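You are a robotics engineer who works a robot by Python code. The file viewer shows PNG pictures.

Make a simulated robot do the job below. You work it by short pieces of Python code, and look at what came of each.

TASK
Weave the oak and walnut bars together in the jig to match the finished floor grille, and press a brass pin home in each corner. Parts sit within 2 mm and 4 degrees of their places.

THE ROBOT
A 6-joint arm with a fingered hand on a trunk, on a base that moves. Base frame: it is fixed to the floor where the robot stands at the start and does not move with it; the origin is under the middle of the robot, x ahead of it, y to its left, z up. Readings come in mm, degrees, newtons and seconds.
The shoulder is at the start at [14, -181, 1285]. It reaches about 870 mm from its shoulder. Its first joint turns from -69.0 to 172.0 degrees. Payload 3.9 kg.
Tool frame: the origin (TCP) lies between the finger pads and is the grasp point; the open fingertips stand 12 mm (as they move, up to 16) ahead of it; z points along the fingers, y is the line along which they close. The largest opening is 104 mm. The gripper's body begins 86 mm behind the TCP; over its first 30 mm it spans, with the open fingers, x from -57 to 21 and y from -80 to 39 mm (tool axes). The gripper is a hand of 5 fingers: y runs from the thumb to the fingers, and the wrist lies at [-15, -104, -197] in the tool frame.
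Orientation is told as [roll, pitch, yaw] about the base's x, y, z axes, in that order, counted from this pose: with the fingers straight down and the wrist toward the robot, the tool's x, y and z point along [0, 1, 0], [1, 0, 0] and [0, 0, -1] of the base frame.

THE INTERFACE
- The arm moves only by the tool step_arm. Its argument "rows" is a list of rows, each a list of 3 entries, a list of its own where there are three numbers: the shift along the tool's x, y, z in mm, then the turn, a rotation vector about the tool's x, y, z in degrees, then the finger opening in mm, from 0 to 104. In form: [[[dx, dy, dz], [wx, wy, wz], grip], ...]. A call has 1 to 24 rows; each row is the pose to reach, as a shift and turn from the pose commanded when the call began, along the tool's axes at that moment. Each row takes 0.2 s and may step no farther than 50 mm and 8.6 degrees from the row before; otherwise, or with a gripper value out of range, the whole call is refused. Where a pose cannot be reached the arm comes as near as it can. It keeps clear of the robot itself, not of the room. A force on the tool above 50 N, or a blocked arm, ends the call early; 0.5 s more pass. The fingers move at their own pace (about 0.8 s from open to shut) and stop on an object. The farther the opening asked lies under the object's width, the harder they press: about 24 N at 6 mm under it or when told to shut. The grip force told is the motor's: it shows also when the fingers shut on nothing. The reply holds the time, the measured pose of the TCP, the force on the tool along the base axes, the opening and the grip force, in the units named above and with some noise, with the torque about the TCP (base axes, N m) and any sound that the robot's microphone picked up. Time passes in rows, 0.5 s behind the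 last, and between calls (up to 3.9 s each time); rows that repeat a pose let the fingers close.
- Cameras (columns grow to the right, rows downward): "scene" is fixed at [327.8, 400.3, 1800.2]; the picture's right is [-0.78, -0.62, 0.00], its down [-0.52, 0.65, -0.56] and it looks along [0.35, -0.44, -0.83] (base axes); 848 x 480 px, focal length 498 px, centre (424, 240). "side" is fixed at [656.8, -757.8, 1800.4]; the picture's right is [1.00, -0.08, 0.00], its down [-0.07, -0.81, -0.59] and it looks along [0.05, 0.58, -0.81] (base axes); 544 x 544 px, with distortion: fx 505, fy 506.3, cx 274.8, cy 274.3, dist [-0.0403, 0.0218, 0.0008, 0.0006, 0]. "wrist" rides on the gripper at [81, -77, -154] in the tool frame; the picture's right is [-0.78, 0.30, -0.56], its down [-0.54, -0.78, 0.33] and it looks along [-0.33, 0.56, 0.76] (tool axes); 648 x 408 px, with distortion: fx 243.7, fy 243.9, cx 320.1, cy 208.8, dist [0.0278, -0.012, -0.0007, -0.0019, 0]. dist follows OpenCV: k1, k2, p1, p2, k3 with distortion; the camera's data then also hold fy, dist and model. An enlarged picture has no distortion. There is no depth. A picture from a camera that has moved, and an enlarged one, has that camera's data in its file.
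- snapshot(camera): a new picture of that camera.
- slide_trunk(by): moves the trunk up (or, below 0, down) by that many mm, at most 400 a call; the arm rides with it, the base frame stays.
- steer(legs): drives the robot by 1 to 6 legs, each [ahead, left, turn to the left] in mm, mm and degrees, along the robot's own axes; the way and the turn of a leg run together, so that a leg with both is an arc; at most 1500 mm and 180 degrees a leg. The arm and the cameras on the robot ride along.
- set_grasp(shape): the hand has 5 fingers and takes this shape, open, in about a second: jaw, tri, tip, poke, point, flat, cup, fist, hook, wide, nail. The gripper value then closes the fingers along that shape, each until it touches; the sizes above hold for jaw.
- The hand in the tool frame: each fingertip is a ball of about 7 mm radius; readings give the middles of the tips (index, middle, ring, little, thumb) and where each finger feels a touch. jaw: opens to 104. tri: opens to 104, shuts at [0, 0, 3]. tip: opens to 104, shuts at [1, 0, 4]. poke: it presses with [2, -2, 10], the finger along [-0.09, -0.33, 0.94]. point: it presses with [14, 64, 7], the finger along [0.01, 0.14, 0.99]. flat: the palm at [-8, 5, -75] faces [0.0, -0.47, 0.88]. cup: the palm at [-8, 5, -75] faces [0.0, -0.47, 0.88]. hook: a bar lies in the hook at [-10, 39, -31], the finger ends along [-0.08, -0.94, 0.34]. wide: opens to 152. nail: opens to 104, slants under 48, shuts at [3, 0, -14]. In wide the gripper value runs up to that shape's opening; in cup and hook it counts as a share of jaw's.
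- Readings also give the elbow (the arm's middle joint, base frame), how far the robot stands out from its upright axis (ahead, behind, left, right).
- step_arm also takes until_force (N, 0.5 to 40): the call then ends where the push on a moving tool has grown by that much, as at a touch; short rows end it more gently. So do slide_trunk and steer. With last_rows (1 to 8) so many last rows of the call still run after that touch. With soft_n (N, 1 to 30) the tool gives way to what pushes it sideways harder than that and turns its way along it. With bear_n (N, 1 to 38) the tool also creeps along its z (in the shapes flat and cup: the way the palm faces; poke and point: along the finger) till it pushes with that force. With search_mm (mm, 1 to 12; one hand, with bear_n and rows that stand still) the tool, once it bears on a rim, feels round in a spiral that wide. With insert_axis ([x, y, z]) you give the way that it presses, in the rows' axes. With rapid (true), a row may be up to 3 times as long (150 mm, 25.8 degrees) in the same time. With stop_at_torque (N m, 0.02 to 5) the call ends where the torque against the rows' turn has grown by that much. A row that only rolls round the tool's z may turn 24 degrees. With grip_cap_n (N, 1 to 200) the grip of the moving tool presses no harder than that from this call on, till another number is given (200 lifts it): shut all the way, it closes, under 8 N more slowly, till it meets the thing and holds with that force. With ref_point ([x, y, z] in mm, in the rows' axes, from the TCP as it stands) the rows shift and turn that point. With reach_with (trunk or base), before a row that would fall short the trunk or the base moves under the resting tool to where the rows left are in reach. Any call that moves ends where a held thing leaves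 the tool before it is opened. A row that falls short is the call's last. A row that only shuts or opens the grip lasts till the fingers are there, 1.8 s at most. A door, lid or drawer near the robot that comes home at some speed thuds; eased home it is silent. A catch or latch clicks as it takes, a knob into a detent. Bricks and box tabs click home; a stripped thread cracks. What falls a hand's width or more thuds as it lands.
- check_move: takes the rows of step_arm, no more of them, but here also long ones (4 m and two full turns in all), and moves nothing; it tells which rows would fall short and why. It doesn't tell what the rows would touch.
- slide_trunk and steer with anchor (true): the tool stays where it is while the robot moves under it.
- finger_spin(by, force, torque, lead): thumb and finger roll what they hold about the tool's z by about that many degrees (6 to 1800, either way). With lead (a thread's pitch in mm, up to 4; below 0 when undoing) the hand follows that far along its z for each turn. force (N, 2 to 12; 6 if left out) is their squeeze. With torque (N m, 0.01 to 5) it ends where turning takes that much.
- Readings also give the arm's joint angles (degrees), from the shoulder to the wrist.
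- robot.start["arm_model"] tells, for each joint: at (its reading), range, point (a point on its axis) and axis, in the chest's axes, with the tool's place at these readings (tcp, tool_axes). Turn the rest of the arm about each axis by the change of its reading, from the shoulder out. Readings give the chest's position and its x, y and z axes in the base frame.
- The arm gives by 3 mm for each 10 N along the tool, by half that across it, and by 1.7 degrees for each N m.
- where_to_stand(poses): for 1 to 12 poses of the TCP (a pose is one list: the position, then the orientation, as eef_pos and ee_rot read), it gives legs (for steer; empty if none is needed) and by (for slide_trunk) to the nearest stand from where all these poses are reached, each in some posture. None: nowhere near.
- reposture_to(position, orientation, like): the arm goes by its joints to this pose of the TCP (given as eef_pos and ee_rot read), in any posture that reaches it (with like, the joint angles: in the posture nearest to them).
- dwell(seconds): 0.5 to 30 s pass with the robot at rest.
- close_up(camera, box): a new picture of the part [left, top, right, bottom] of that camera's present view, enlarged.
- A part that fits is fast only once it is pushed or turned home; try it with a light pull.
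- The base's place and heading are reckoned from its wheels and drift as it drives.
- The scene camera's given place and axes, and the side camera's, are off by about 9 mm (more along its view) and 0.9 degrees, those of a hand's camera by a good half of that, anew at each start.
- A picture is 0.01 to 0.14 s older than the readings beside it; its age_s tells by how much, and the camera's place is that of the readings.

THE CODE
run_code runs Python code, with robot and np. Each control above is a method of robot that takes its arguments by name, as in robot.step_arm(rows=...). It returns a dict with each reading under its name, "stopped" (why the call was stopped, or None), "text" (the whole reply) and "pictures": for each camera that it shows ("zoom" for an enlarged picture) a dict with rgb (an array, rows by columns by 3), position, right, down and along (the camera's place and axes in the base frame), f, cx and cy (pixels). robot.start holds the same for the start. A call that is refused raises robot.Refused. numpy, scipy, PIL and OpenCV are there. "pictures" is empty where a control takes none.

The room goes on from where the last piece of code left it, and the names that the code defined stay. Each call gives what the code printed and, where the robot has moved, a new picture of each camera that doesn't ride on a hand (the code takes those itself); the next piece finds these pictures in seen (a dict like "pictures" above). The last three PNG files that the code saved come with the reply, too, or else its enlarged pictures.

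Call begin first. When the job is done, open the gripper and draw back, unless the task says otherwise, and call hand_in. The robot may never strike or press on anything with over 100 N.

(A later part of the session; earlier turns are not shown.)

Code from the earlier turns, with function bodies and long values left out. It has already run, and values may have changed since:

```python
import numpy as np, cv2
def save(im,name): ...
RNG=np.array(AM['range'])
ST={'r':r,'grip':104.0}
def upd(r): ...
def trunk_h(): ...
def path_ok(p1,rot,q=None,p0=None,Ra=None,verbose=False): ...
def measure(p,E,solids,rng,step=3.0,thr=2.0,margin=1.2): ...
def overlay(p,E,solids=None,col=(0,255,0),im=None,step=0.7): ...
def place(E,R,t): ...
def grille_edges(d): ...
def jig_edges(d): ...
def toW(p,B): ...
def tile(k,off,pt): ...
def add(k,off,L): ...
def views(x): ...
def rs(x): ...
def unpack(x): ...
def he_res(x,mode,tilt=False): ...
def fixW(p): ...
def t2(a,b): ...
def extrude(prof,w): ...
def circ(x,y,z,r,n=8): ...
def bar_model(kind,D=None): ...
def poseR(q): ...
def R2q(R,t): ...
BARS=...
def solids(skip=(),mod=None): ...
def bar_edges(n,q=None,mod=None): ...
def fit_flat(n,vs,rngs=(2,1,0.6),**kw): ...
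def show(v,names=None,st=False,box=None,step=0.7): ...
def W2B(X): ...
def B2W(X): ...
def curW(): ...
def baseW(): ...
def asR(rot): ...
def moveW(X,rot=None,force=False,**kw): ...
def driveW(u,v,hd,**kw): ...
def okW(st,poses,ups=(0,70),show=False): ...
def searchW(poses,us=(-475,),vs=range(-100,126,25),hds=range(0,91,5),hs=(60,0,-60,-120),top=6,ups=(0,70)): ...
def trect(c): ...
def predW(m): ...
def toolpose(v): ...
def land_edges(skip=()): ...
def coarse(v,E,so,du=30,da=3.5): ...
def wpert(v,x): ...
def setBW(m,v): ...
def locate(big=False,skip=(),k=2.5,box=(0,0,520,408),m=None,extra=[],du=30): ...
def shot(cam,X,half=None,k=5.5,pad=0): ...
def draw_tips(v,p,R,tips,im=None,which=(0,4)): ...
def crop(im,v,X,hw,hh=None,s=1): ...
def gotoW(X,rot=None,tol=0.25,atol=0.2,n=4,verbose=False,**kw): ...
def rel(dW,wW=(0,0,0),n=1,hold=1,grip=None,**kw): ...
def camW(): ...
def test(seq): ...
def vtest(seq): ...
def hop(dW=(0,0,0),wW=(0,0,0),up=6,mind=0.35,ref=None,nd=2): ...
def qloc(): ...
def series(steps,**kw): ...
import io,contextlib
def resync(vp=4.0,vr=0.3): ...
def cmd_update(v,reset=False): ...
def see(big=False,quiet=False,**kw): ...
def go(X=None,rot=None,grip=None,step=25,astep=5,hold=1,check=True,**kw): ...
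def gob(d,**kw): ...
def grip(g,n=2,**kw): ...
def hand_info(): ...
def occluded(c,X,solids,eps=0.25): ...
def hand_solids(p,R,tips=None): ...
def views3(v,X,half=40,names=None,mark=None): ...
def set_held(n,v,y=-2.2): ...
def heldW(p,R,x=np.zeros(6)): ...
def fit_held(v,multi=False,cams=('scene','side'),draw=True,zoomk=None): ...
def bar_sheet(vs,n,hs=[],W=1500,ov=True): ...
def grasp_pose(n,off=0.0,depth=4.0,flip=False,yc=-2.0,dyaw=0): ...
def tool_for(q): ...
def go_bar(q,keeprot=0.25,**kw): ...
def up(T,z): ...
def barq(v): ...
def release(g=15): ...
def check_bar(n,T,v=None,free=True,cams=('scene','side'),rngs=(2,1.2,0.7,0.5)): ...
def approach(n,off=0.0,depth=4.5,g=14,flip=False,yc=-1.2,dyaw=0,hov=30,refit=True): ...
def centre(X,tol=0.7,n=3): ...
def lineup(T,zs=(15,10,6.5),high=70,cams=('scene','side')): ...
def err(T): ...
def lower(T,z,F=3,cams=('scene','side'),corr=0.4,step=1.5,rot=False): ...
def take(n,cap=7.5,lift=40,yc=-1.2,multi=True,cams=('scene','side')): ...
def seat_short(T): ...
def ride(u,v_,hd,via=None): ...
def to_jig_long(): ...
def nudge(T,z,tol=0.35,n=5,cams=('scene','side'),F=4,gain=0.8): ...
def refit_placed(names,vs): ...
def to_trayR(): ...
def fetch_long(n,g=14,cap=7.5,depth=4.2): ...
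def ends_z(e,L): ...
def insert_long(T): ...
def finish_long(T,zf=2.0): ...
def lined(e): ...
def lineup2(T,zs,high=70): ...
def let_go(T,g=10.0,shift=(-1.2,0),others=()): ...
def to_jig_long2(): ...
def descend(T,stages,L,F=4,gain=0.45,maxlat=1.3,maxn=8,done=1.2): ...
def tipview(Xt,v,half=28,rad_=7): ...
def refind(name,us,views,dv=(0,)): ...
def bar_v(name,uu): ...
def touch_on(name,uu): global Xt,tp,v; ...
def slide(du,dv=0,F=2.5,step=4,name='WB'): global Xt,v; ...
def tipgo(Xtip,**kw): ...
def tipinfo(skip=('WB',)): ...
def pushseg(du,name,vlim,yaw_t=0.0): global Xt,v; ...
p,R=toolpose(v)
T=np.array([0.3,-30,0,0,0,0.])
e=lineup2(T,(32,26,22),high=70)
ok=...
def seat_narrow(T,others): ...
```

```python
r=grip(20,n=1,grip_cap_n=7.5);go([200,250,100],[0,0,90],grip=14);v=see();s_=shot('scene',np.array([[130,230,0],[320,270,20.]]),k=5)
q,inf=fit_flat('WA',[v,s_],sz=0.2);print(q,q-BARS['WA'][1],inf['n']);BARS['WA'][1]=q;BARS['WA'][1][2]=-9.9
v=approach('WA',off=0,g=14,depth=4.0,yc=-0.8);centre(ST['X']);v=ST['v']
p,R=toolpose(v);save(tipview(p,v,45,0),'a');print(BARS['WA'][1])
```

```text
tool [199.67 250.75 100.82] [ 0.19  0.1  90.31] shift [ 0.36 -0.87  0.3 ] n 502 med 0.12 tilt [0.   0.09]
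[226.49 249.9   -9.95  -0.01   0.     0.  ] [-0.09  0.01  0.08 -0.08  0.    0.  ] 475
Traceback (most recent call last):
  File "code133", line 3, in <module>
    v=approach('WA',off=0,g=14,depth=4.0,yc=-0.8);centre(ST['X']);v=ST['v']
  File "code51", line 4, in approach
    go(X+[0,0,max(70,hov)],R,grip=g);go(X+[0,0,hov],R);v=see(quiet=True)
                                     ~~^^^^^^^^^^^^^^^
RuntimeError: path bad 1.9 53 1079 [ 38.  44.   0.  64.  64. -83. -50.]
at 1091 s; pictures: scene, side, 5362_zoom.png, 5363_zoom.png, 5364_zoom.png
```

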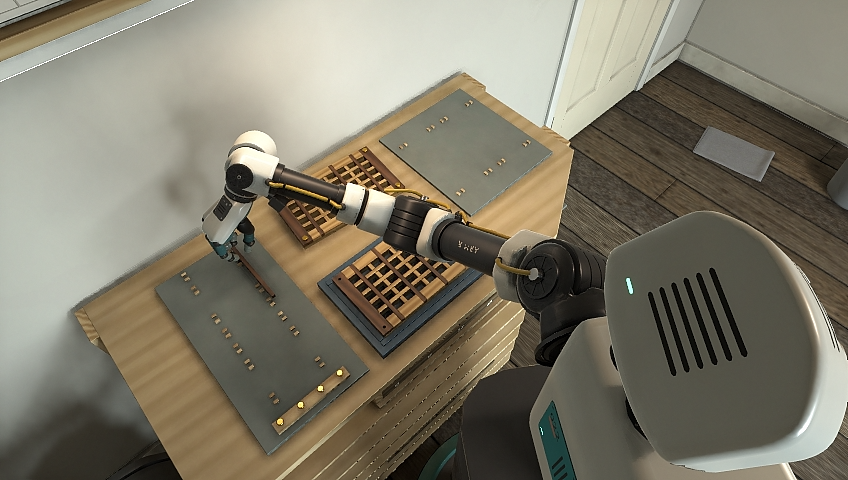

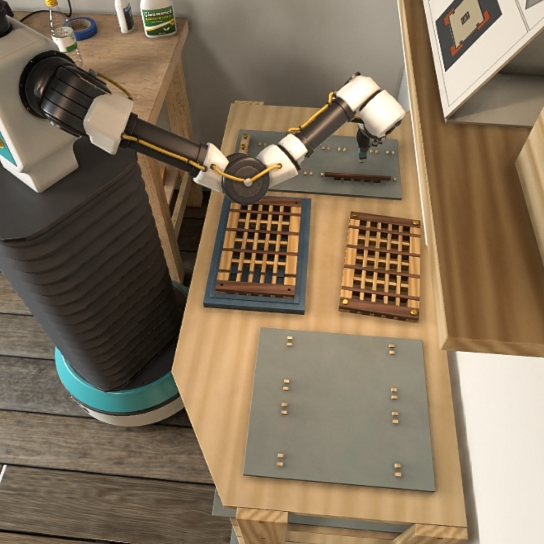

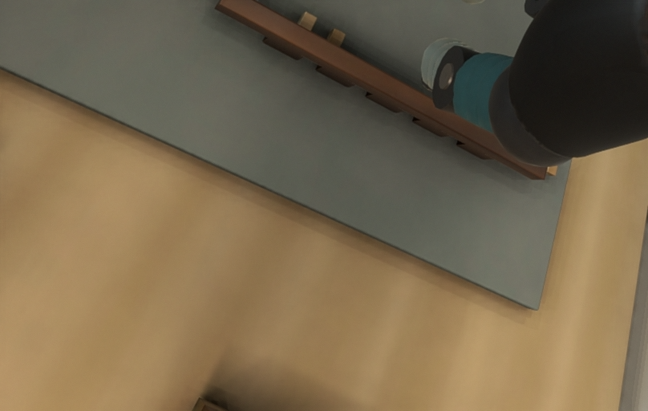

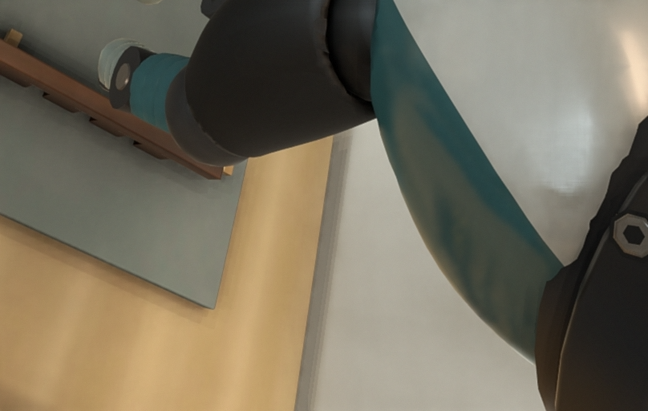

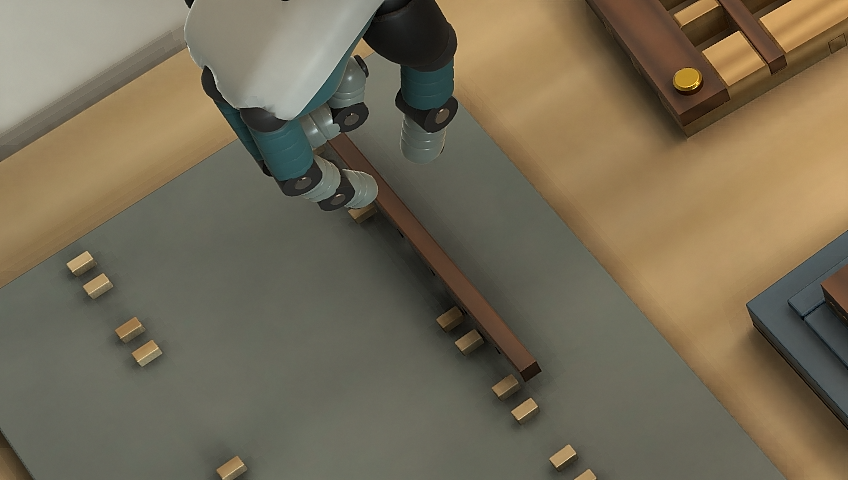

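```python
print(curW(),ST['r']['joint angles'] if 'joint angles' in ST['r'] else ST['r'].keys())
print(robot.check_move(rows=[[[0,0,z_],[0,0,0],14] for z_ in (20,40,60,72,80)])['text'])
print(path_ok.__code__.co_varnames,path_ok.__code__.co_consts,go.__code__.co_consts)
print(RNG)
```

```text
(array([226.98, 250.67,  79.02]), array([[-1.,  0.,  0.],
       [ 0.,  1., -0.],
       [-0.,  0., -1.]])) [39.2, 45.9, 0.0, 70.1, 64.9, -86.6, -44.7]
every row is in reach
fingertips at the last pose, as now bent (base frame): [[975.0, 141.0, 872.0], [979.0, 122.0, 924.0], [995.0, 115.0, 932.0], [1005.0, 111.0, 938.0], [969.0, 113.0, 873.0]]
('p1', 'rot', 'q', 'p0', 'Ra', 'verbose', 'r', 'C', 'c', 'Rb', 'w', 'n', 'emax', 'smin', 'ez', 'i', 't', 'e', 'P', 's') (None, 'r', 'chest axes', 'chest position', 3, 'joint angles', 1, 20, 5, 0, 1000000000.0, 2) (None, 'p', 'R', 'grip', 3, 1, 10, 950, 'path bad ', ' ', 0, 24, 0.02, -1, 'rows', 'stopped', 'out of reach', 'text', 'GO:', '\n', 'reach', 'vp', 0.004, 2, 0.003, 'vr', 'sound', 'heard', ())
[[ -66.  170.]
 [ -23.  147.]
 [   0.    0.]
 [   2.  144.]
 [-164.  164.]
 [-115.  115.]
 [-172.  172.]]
at 1091 s; pictures: scene, side
```

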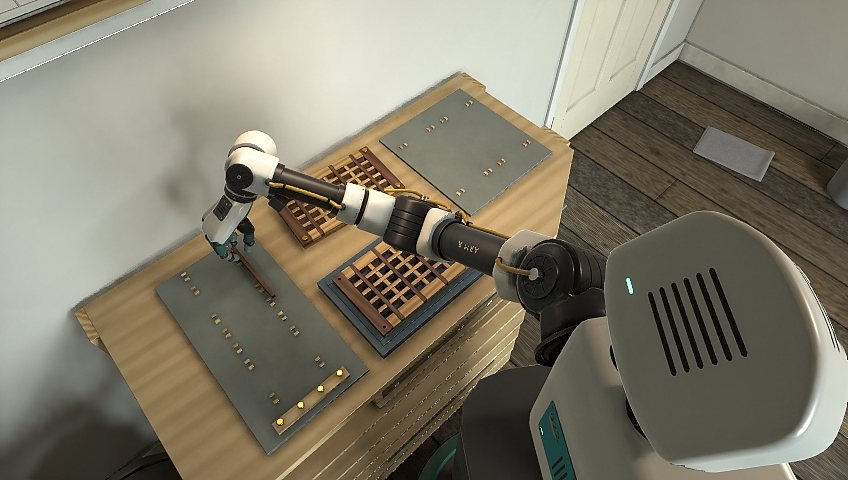

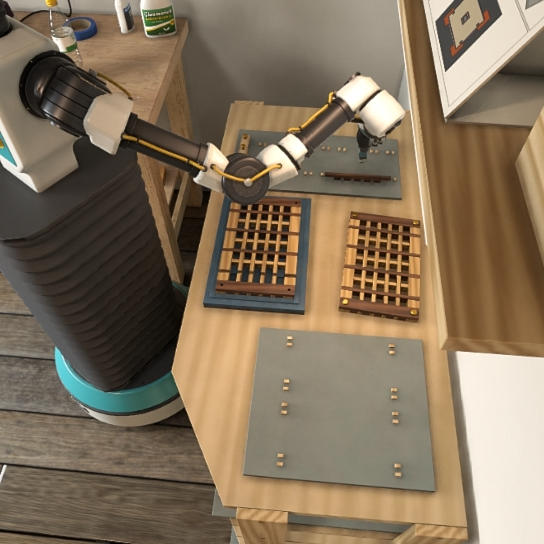

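```python
_path_ok0=path_ok
def path_ok(*a,**k):
    o=list(_path_ok0(*a,**k))
    if 1<=o[0]<3 and o[1]>25: print('(ik residual',round(o[0],1),')');o[0]=0.5
    return tuple(o)
v=approach('WA',off=0,g=14,depth=4.0,yc=-0.8);centre(ST['X']);v=ST['v']
p,R=toolpose(v);save(tipview(p,v,45,0),'a');print(BARS['WA'][1])
```

```text
(ik residual 1.9 )
refit [ 0.2   0.1  -0.02  0.04  0.    0.  ] 164 0.08
hover err [ 0.01 -0.14 14.02]
w 15.2 gf 0.0 F [0.5, 0.0, -0.1] tips [0.8, 15.4, 3.8] [-1.0, -15.2, 3.3] [] None
grasp err [-0.23 -0.74  0.65] [-0.25 -0.02 89.79]
centre [ 0.12 -0.45 -0.5 ]
[226.68 250.    -9.92   0.02   0.     0.  ]
at 1099 s; pictures: scene, side, a.png
```

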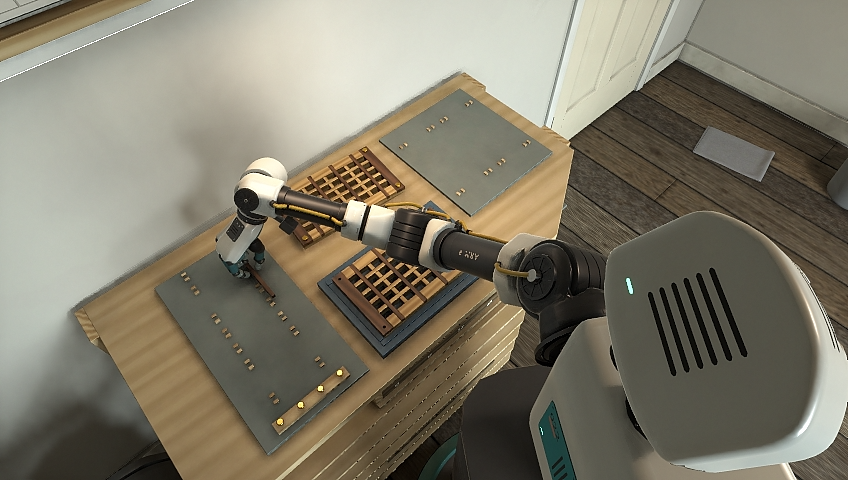

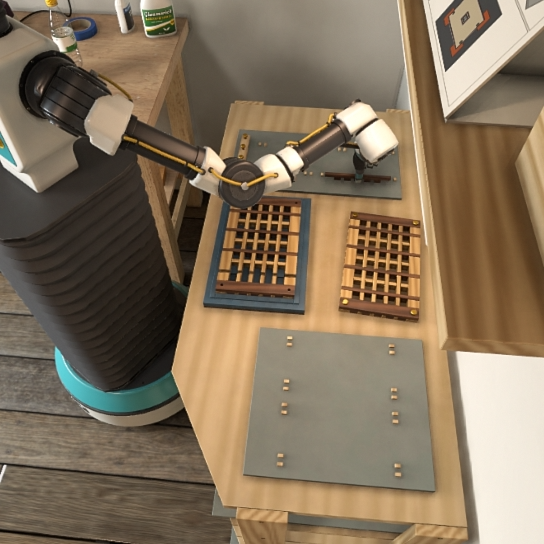

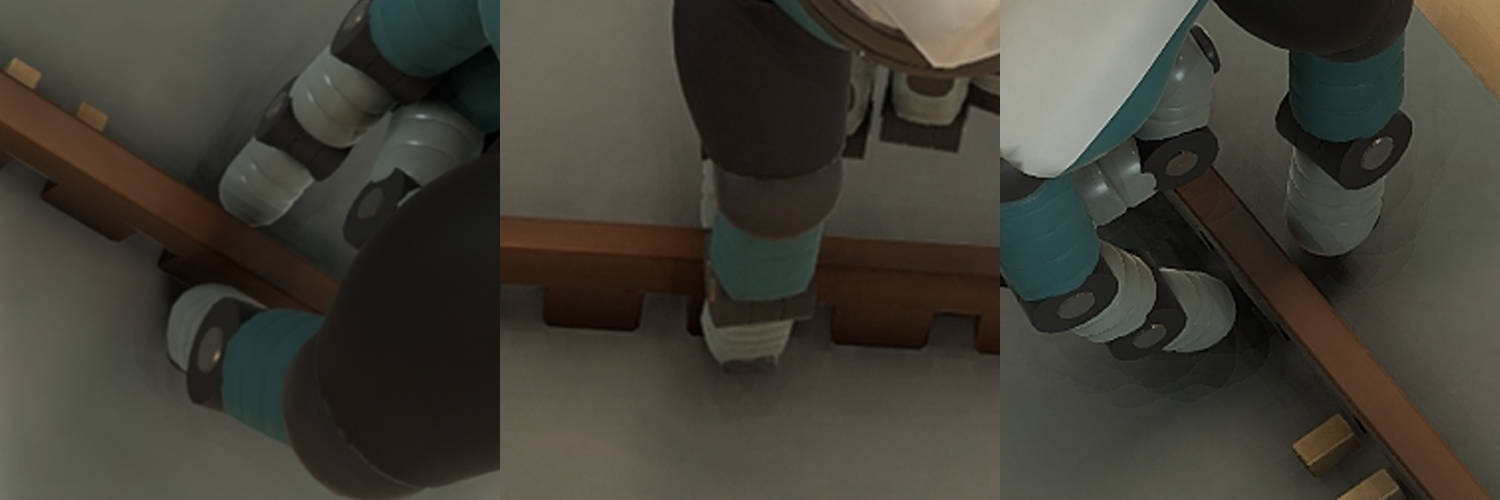

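```python
take('WA',cap=7.5,yc=-0.8,cams=('scene','side'))
gob((0,0,40));go([85,290,95],[0,0,105])
r=upd(robot.slide_trunk(by=55));resync();print(trunk_h(),curW()[0],r['stopped'])
v=ride(-488,95,20);fit_held(v,multi=True)
T=np.array([0.3,-90,0,0,0,0.]);e=lineup2(T,(32,26,22),high=70)
```

```text
w 6.7 gf 7.2 F [-0.1, 0.4, -0.7] tips [0.7, 8.4, 4.9] [0.2, -10.1, 1.8] ['touch: [[1.0, 3.4, 4.1], -, -, -, [0.0, -4.0, 3.1]]'] None
w 6.7 gf 7.8 F [-0.7, 0.7, -0.2] tips [0.7, 8.4, 4.9] [0.2, -10.1, 1.8] ['touch: [[0.7, 4.0, 3.6], -, -, -, [-0.5, -4.1, 2.3]]'] None
w 6.7 gf 7.8 F [0.1, 0.5, 0.0] tips [0.7, 8.4, 4.9] [0.2, -10.1, 1.8] ['touch: [[1.3, 3.7, 4.0], -, -, -, [0.0, -3.3, 3.0]]'] None
held WA q [225.52 248.32  30.53  -0.07   0.29  -2.82] dx [-0.05  0.23 -0.18  2.71  0.39  0.02] n [118, 142, 139] med 0.14 sd [0.12 0.09 0.12 0.41 0.13 0.1 ]
in hand [ 0.64 -1.25 17.46  0.2   0.66 -2.73]
(ik residual 1.9 )
23.0 [ 85.64 290.55 150.6 ] None
base [244.2, 143.0, 8.2] None
w 7.3 gf 7.3 F [-0.2, 1.1, -0.7] tips [1.1, 8.1, 4.2] [1.5, -10.3, 1.8] ['touch: [[0.5, 4.2, 2.7], -, -, -, [1.1, -3.6, 1.6]]'] None
coarse [836.    1.8   4.   15. ] second [615.6   1.5  30.   16. ]
tool [ 94.38 -83.18 149.86] [ 0.03 -0.16 69.03] shift [ -3.01 -17.36  -1.04] n 3418 med 0.17 tilt [-0.06 -0.05]
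baseW [-482.32   91.52   20.23]
held WA q [ 93.07 -84.63 133.13 -20.58   0.76  -3.22] dx [ 0.03 -0.45 -0.75  0.65  0.07 -0.2 ] n [118, 129, 124] med 0.08 sd [0.11 0.1  0.14 0.41 0.16 0.11]
lined up [-0.2   0.95 21.89  0.16  0.29  3.12]
at 1121 s; pictures: scene, side, held.png
```

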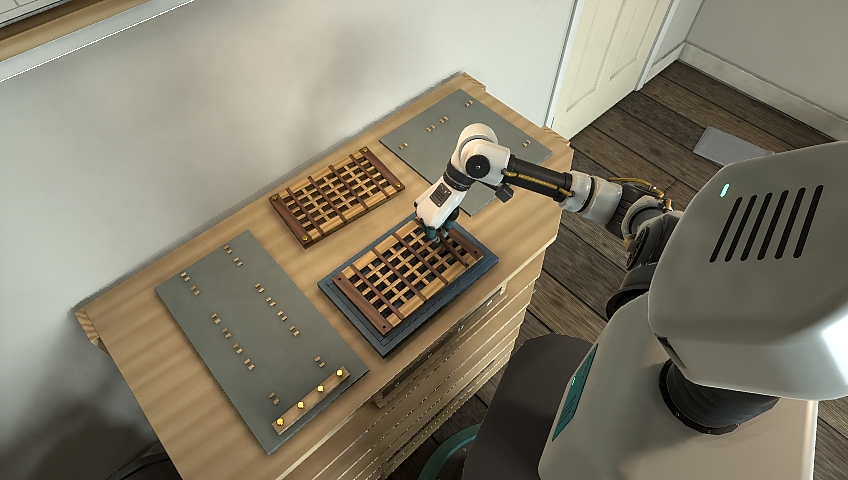

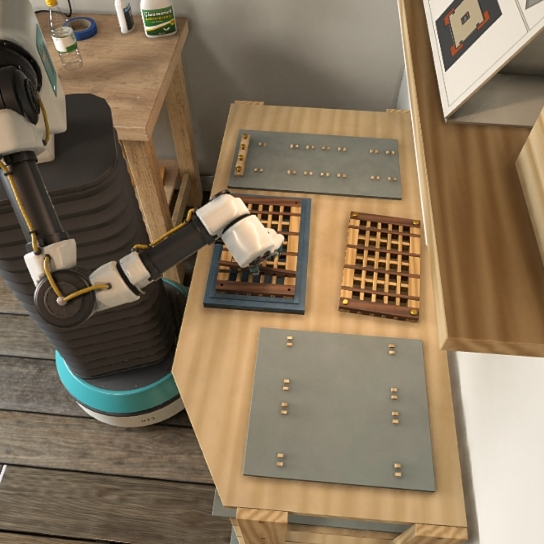

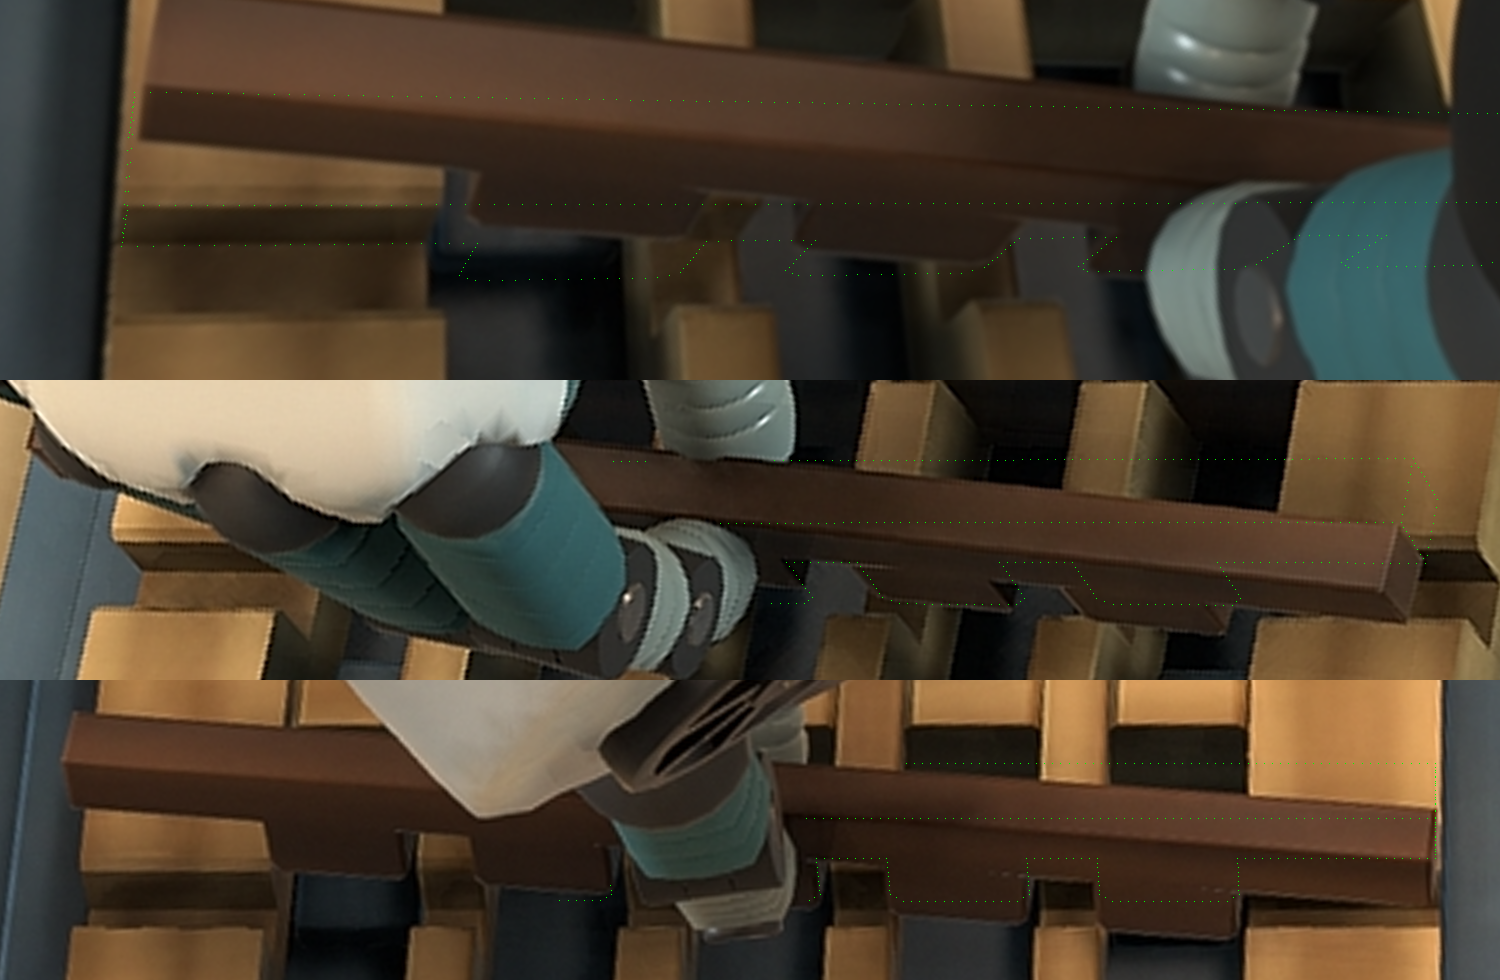

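```python
upd(robot.dwell(seconds=2));hand_info();v=see(quiet=True);fit_held(v,multi=True);print(err(T))
```

```text
w 7.1 gf 7.4 F [0.2, 0.2, -0.5] tips [0.9, 9.7, 3.4] [0.8, -10.4, 2.0] ['touch: [[1.3, 4.2, 2.7], -, -, -, [0.9, -4.3, 2.0]]'] None
held WA q [  0.49 -90.72  23.49  -5.48  -0.28  -2.02] dx [-0.21 -0.47 -1.72  5.27 -0.49  5.53] n [123, 126, 118] med 0.15 sd [0.11 0.12 0.16 0.48 0.18 0.14]
[ 0.19 -0.72 23.49 -5.48 -0.28 -2.02]
at 1123 s; pictures: scene, side, held.png
```

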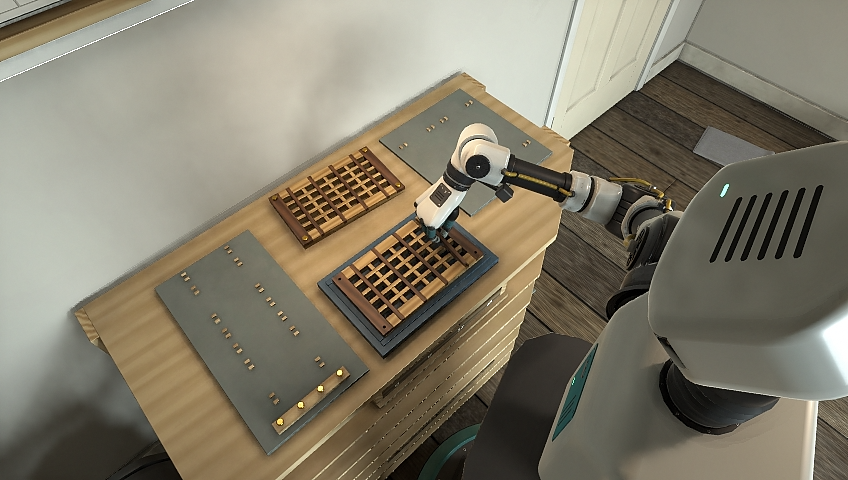

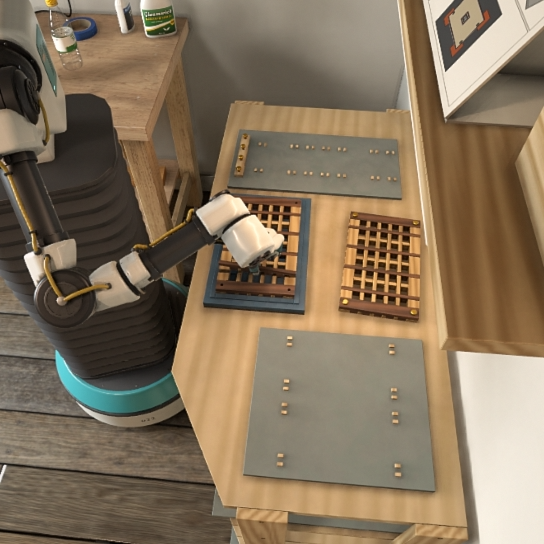

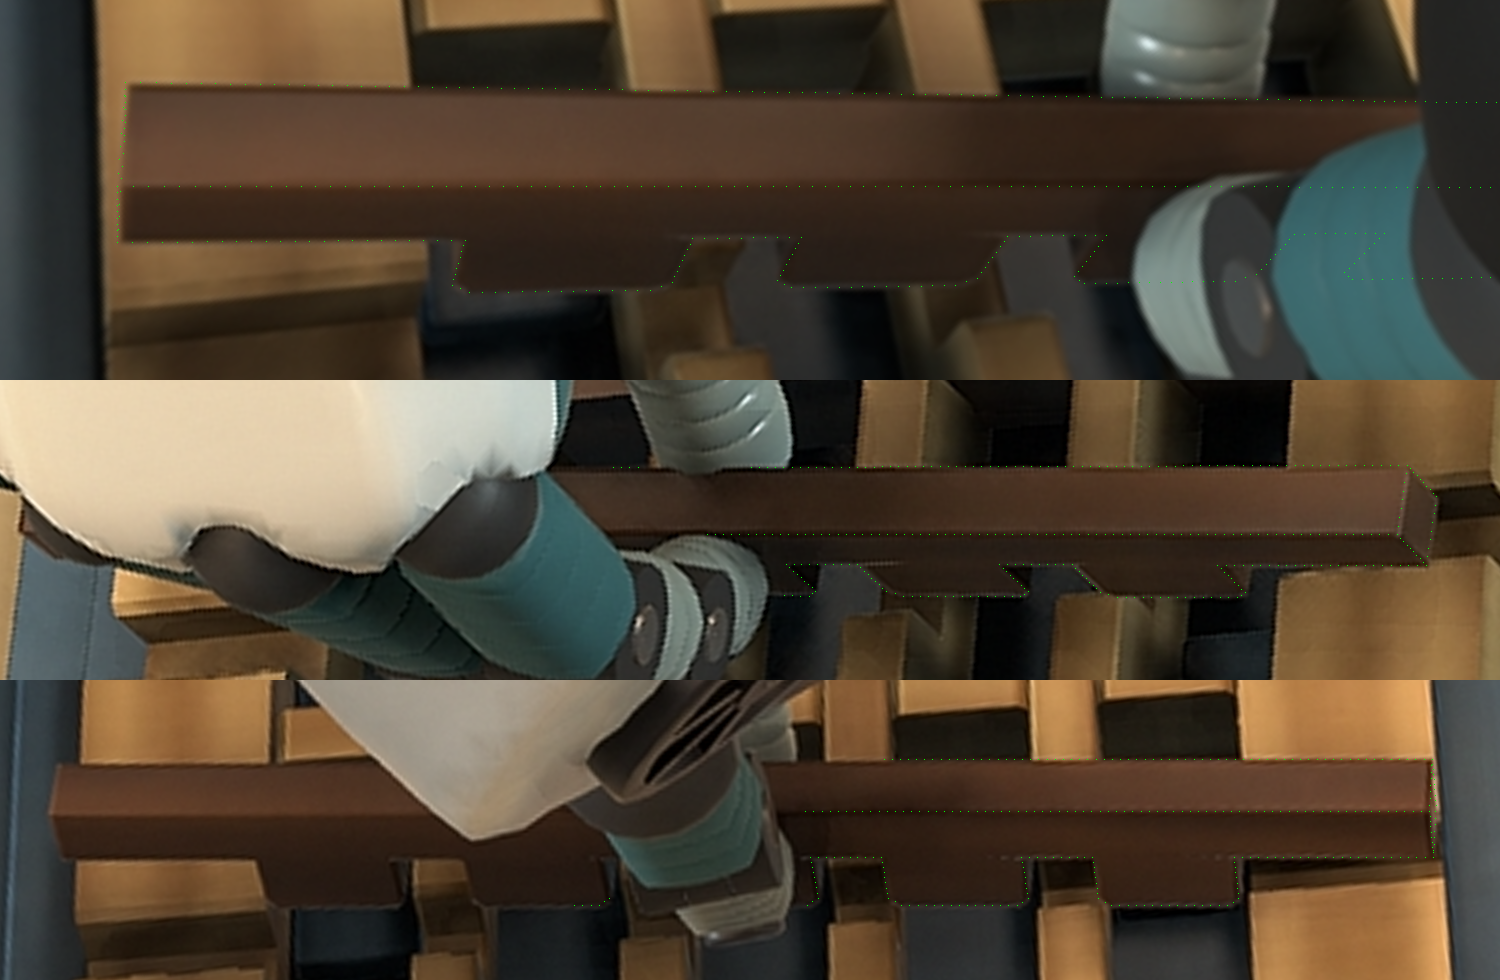

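```python
for i in range(3):
    go_bar(up(T,24 if i==0 else 22));upd(robot.dwell(seconds=1.5));v=see(quiet=True);fit_held(v,multi=True);e=err(T);print(e);hand_info()
    if lined(e) and i>0: break
```

```text
held WA q [  0.31 -89.6   24.29   2.47  -0.01  -0.14] dx [-0.36  0.09 -0.18  0.31 -0.22 -2.35] n [121, 124, 86] med 0.10 sd [0.09 0.12 0.17 0.47 0.18 0.13]
[ 0.01  0.4  24.29  2.47 -0.01 -0.14]
w 7.0 gf 7.1 F [-0.2, 0.4, -0.5] tips [0.9, 9.7, 3.4] [-0.1, -9.0, 2.4] ['touch: [[1.3, 4.3, 2.7], -, -, -, [-0.2, -4.2, 2.3]]'] None
held WA q [  0.13 -89.93  22.27  -0.04  -0.15  -0.24] dx [ 0.12 -0.13 -0.11  0.22 -0.19  0.04] n [121, 124, 92] med 0.11 sd [0.09 0.12 0.17 0.48 0.19 0.14]
[-0.17  0.07 22.27 -0.04 -0.15 -0.24]
w 7.0 gf 7.4 F [0.6, -0.3, -0.4] tips [0.9, 9.7, 3.4] [-0.1, -9.0, 2.4] ['touch: [[0.6, 4.1, 2.8], -, -, -, [0.4, -3.8, 1.9]]'] None
at 1129 s; pictures: scene, side, held.png
```

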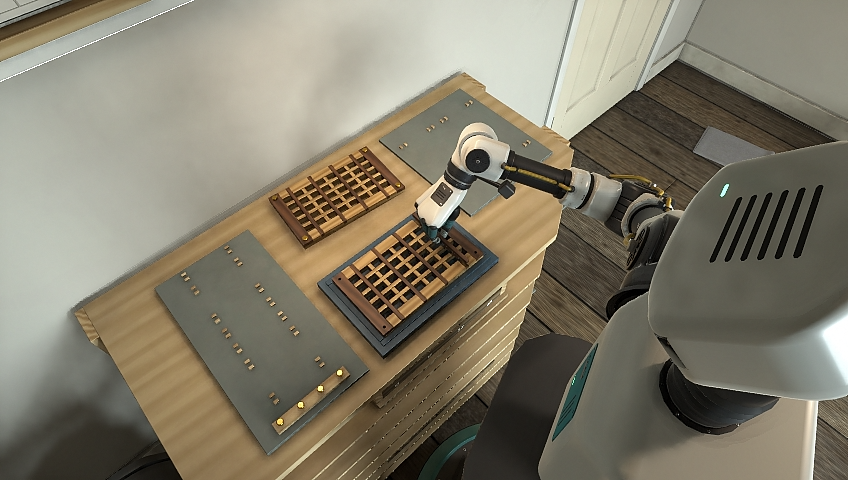

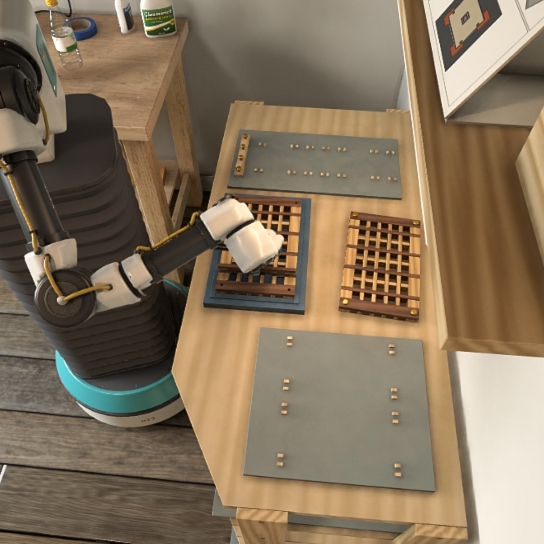

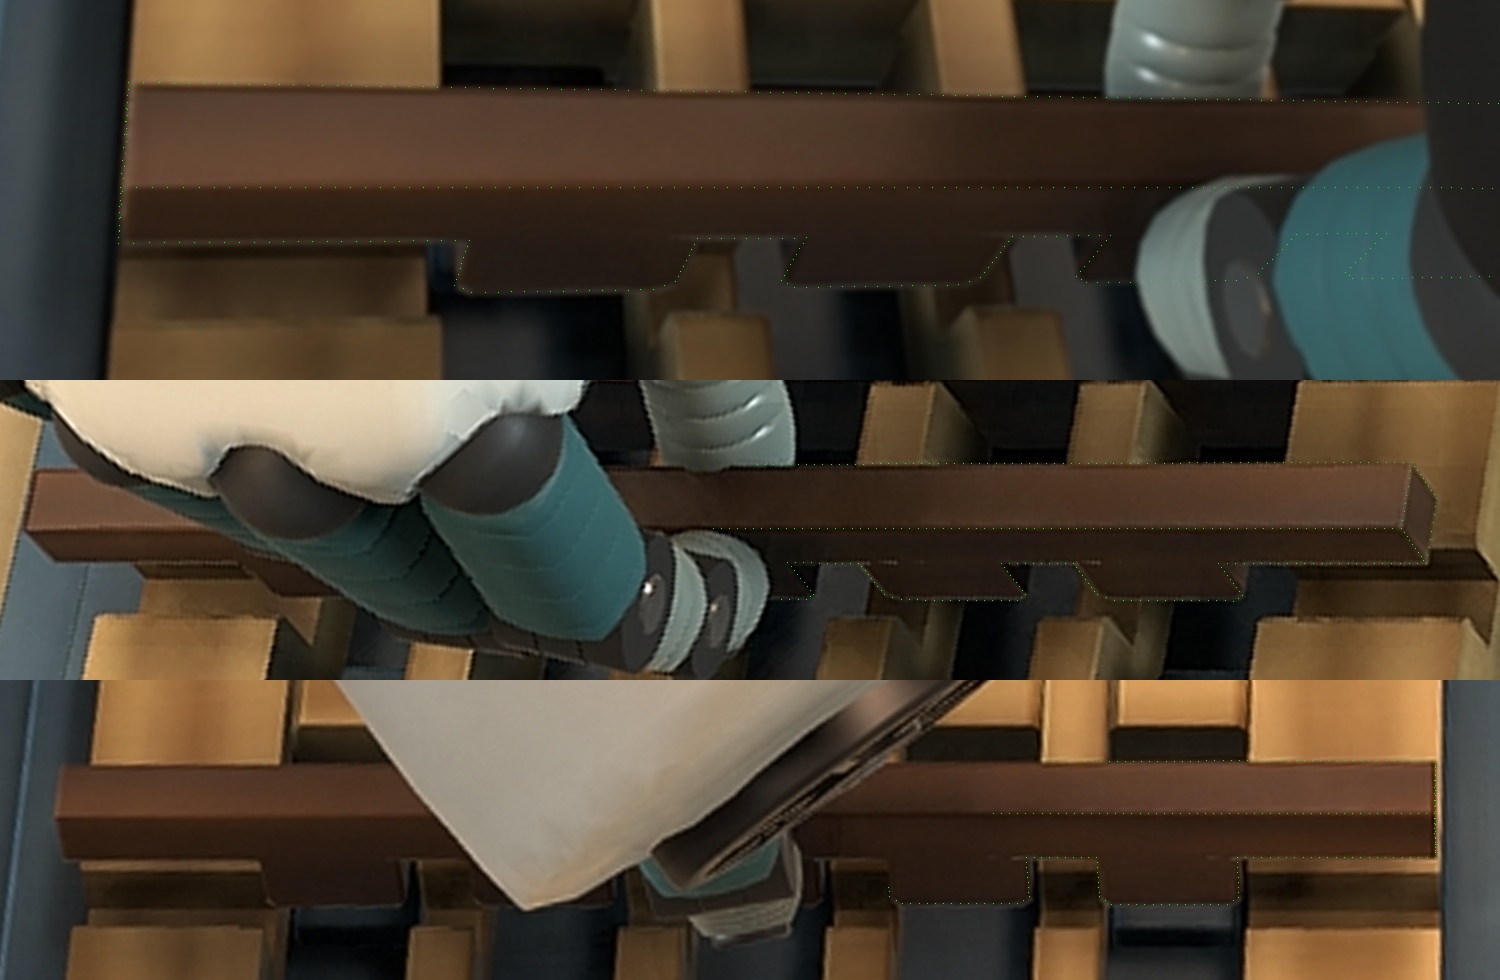

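```python
ok=descend(T,[13],85,done=14.5,maxn=2);e=err(T);print(ok,e)
if ok and abs(e[3])<0.6 and np.abs(e[:2]).max()<1.0:
    ok=descend(T,[6.2],85,done=7.4,maxn=3);print(ok)
    if ok: ok=descend(T,[2.7,-0.1],85,maxn=4,done=1.6);print(ok)
    if ok: let_go(T,g=11,shift=(0,0),others=['N1','N2','N3','N4','L1','L2','WC','E1'])
```

```text
aim 13 err [-0.08 -0.43 12.69  0.04 -0.06 -0.29] F [-0.2, -1.1, 0.8] None
True [-0.08 -0.43 12.69  0.04 -0.06 -0.29]
aim 6.2 err [ 0.13 -0.13  6.85  0.39 -3.14 -3.48] F [-0.2, -0.6, 0.2] None
aim 6.2 err [ 0.28 -0.05  6.65  0.45 -3.41 -3.68] F [-0.2, 0.1, 1.0] None
aim 6.2 err [ 0.04 -0.16  6.12  0.32 -3.   -3.84] F [0.0, -0.5, 0.4] None
False
at 1135 s; pictures: scene, side, held.png
```

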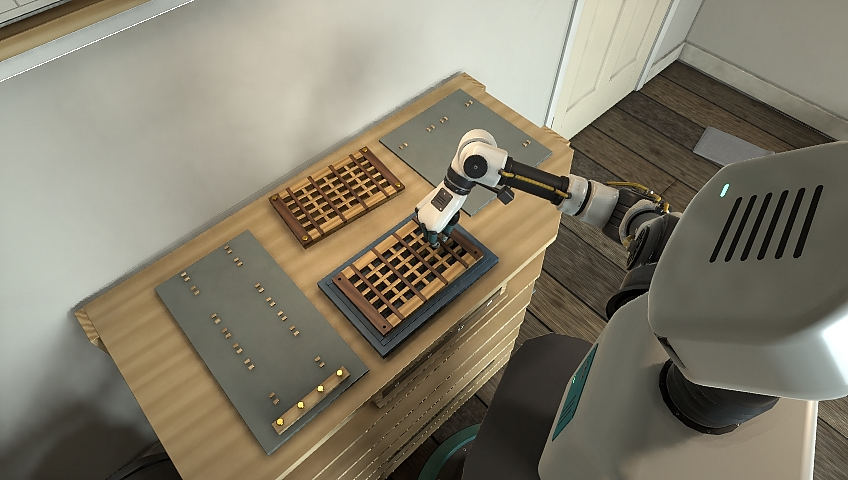

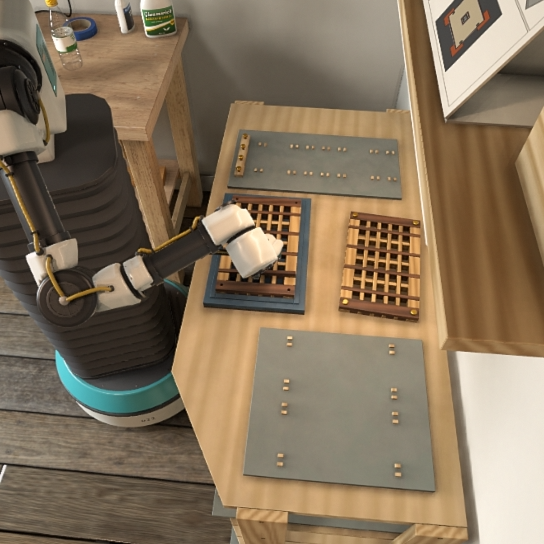

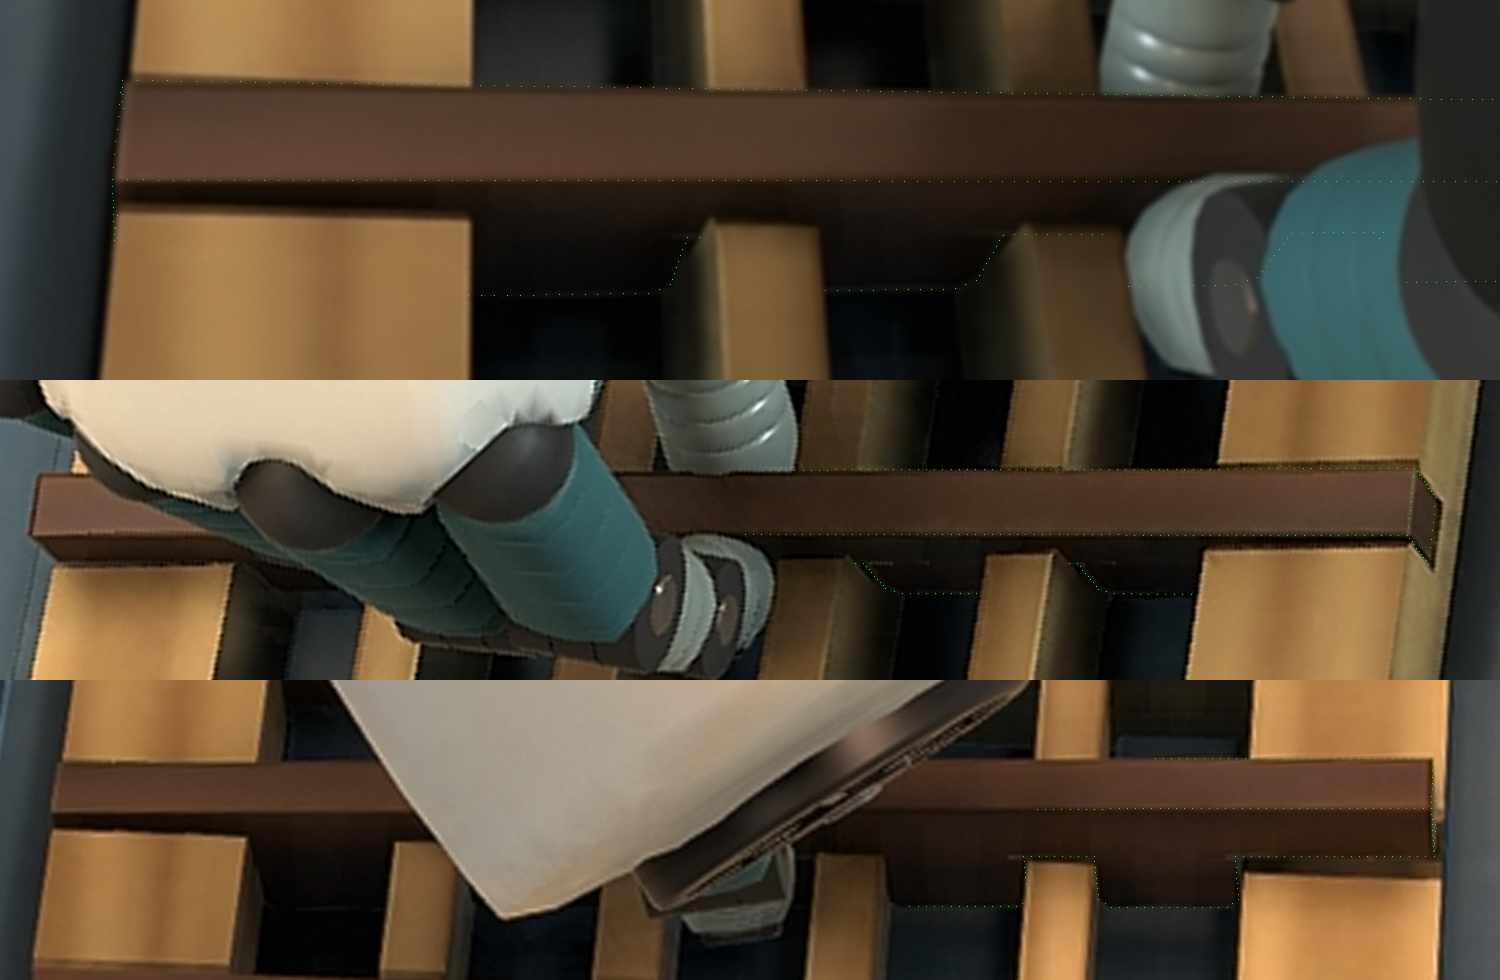

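```python
e=err(T)
go_bar(np.array([0.3,-90.2,e[2],0,e[4]*0.5,0]),until_force=4);v=see(quiet=True);fit_held(v,multi=True);e=err(T);print(e);hand_info()
```

```text
held WA q [ -0.22 -90.11   6.51  -0.2    0.01  -0.34] dx [-0.03  0.32  0.15  0.23  1.5   0.48] n [93, 92, 49] med 0.08 sd [0.12 0.12 0.19 0.61 0.21 0.13]
[-0.52 -0.11  6.51 -0.2   0.01 -0.34]
w 6.8 gf 7.0 F [0.7, -0.1, 0.0] tips [1.0, 8.8, 3.4] [1.1, -8.8, 2.2] ['touch: [[0.0, 4.8, 3.1], -, -, -, [0.7, -2.9, 3.3]]'] None
at 1136 s; pictures: scene, side, held.png
```

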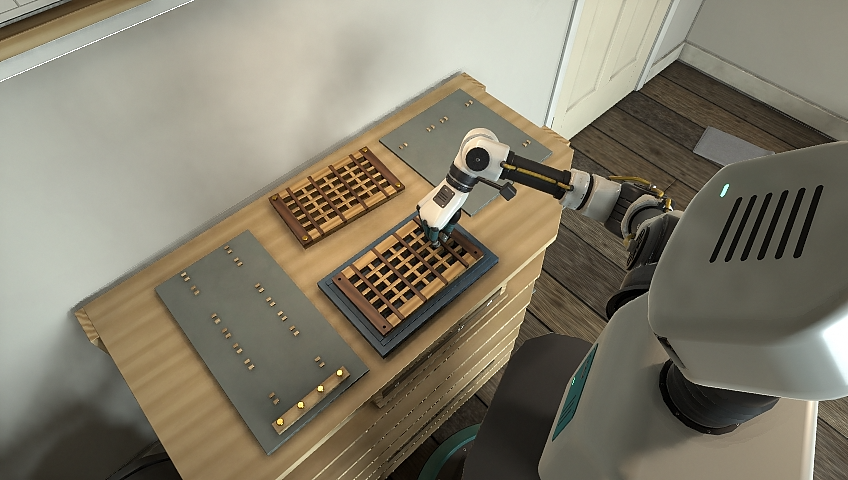

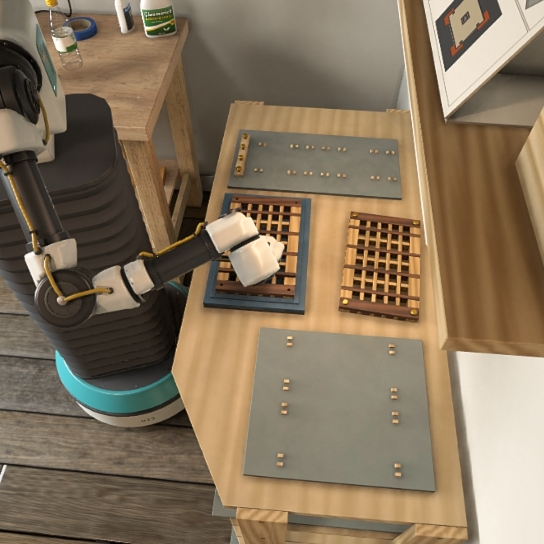

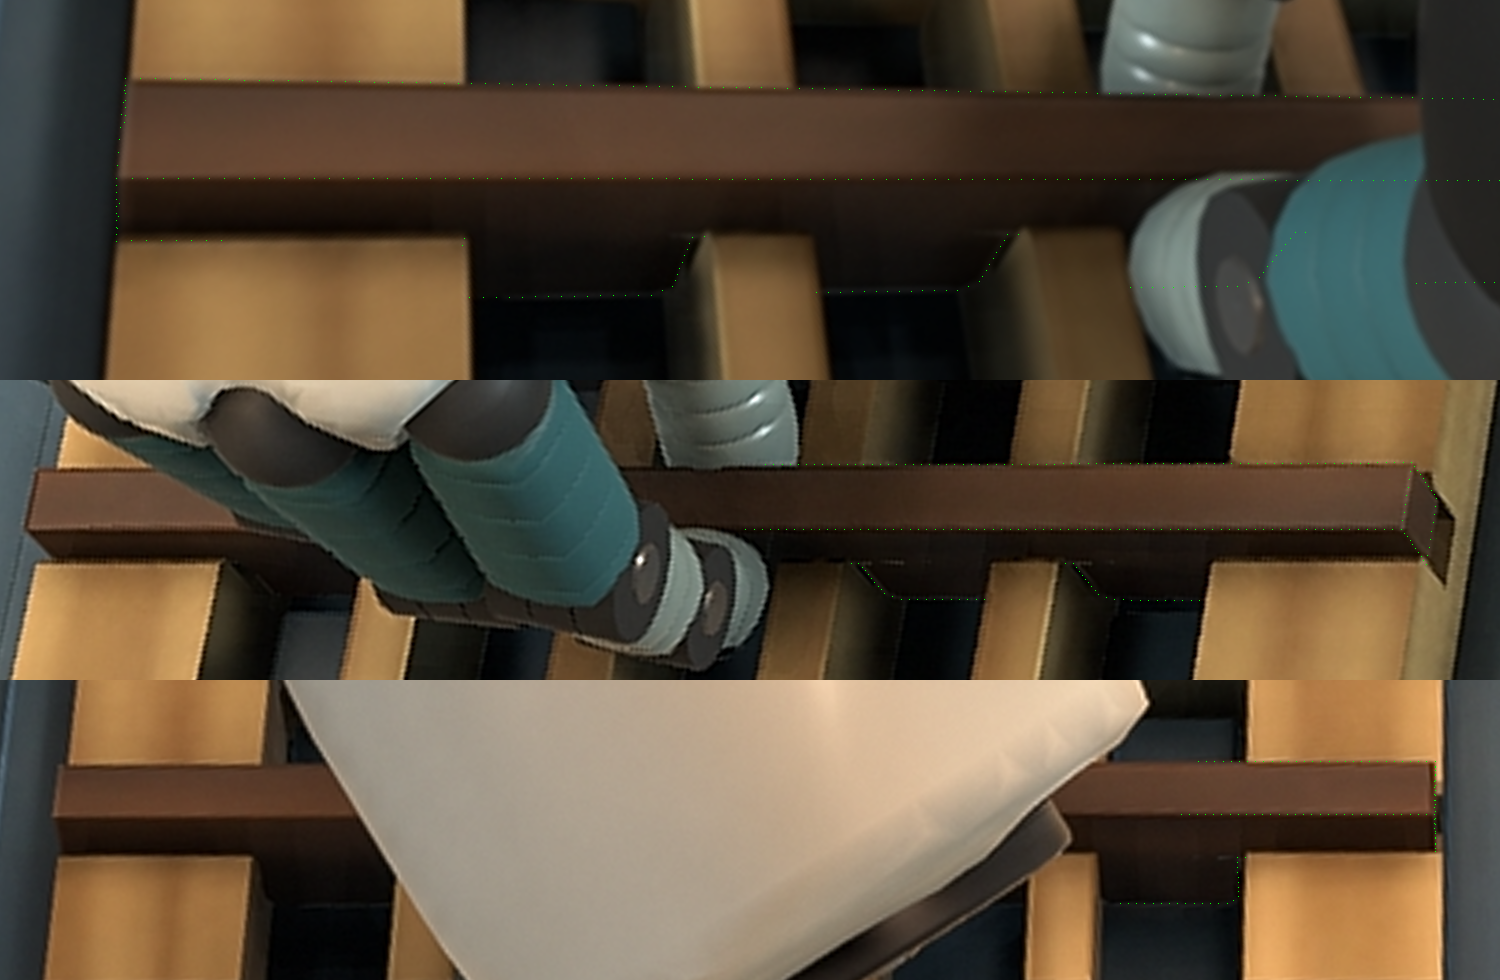

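```python
ok=descend(T,[2.7,-0.1],85,maxn=4,done=1.6);print(ok)
if ok: let_go(T,g=11,shift=(0,0),others=['N1','N2','N3','N4','L1','L2','WC','E1'])
```

```text
aim 2.7 err [-0.34 -0.27  2.36 -0.07  0.08 -1.31] F [-0.1, 0.2, -0.7] None
aim -0.1 err [-0.48 -0.2   0.46 -0.13  0.14 -0.7 ] F [-1.2, -0.3, 1.7] None
True
w 13.8 gf 0.1 F [-0.4, 0.5, -0.3] tips [0.9, 12.8, 3.5] [0.3, -13.6, 2.1] [] None
bar WA [ -0.07 -90.31   0.45  -0.14   0.12  -0.14] n [106, 145, 88] med 0.08
N1 [ 39.32  -0.21   0.06 -90.11   0.     0.  ]
N2 [ 13.37  -0.2    0.06 -90.13   0.     0.  ]
N3 [-12.7   -0.14   0.12 -90.07   0.     0.  ]
N4 [-38.59  -0.17   0.14 -90.13   0.     0.  ]
L1 [ 73.58  -0.28   0.23 -90.01   0.     0.  ]
L2 [-73.11  -0.14   0.35 -90.     0.     0.  ]
WC [  0.23 -29.9    0.37  -0.05   0.     0.  ]
E1 [   0.14 -127.81    0.15    0.02    0.      0.  ]
at 1144 s; pictures: scene, side, held.png
```

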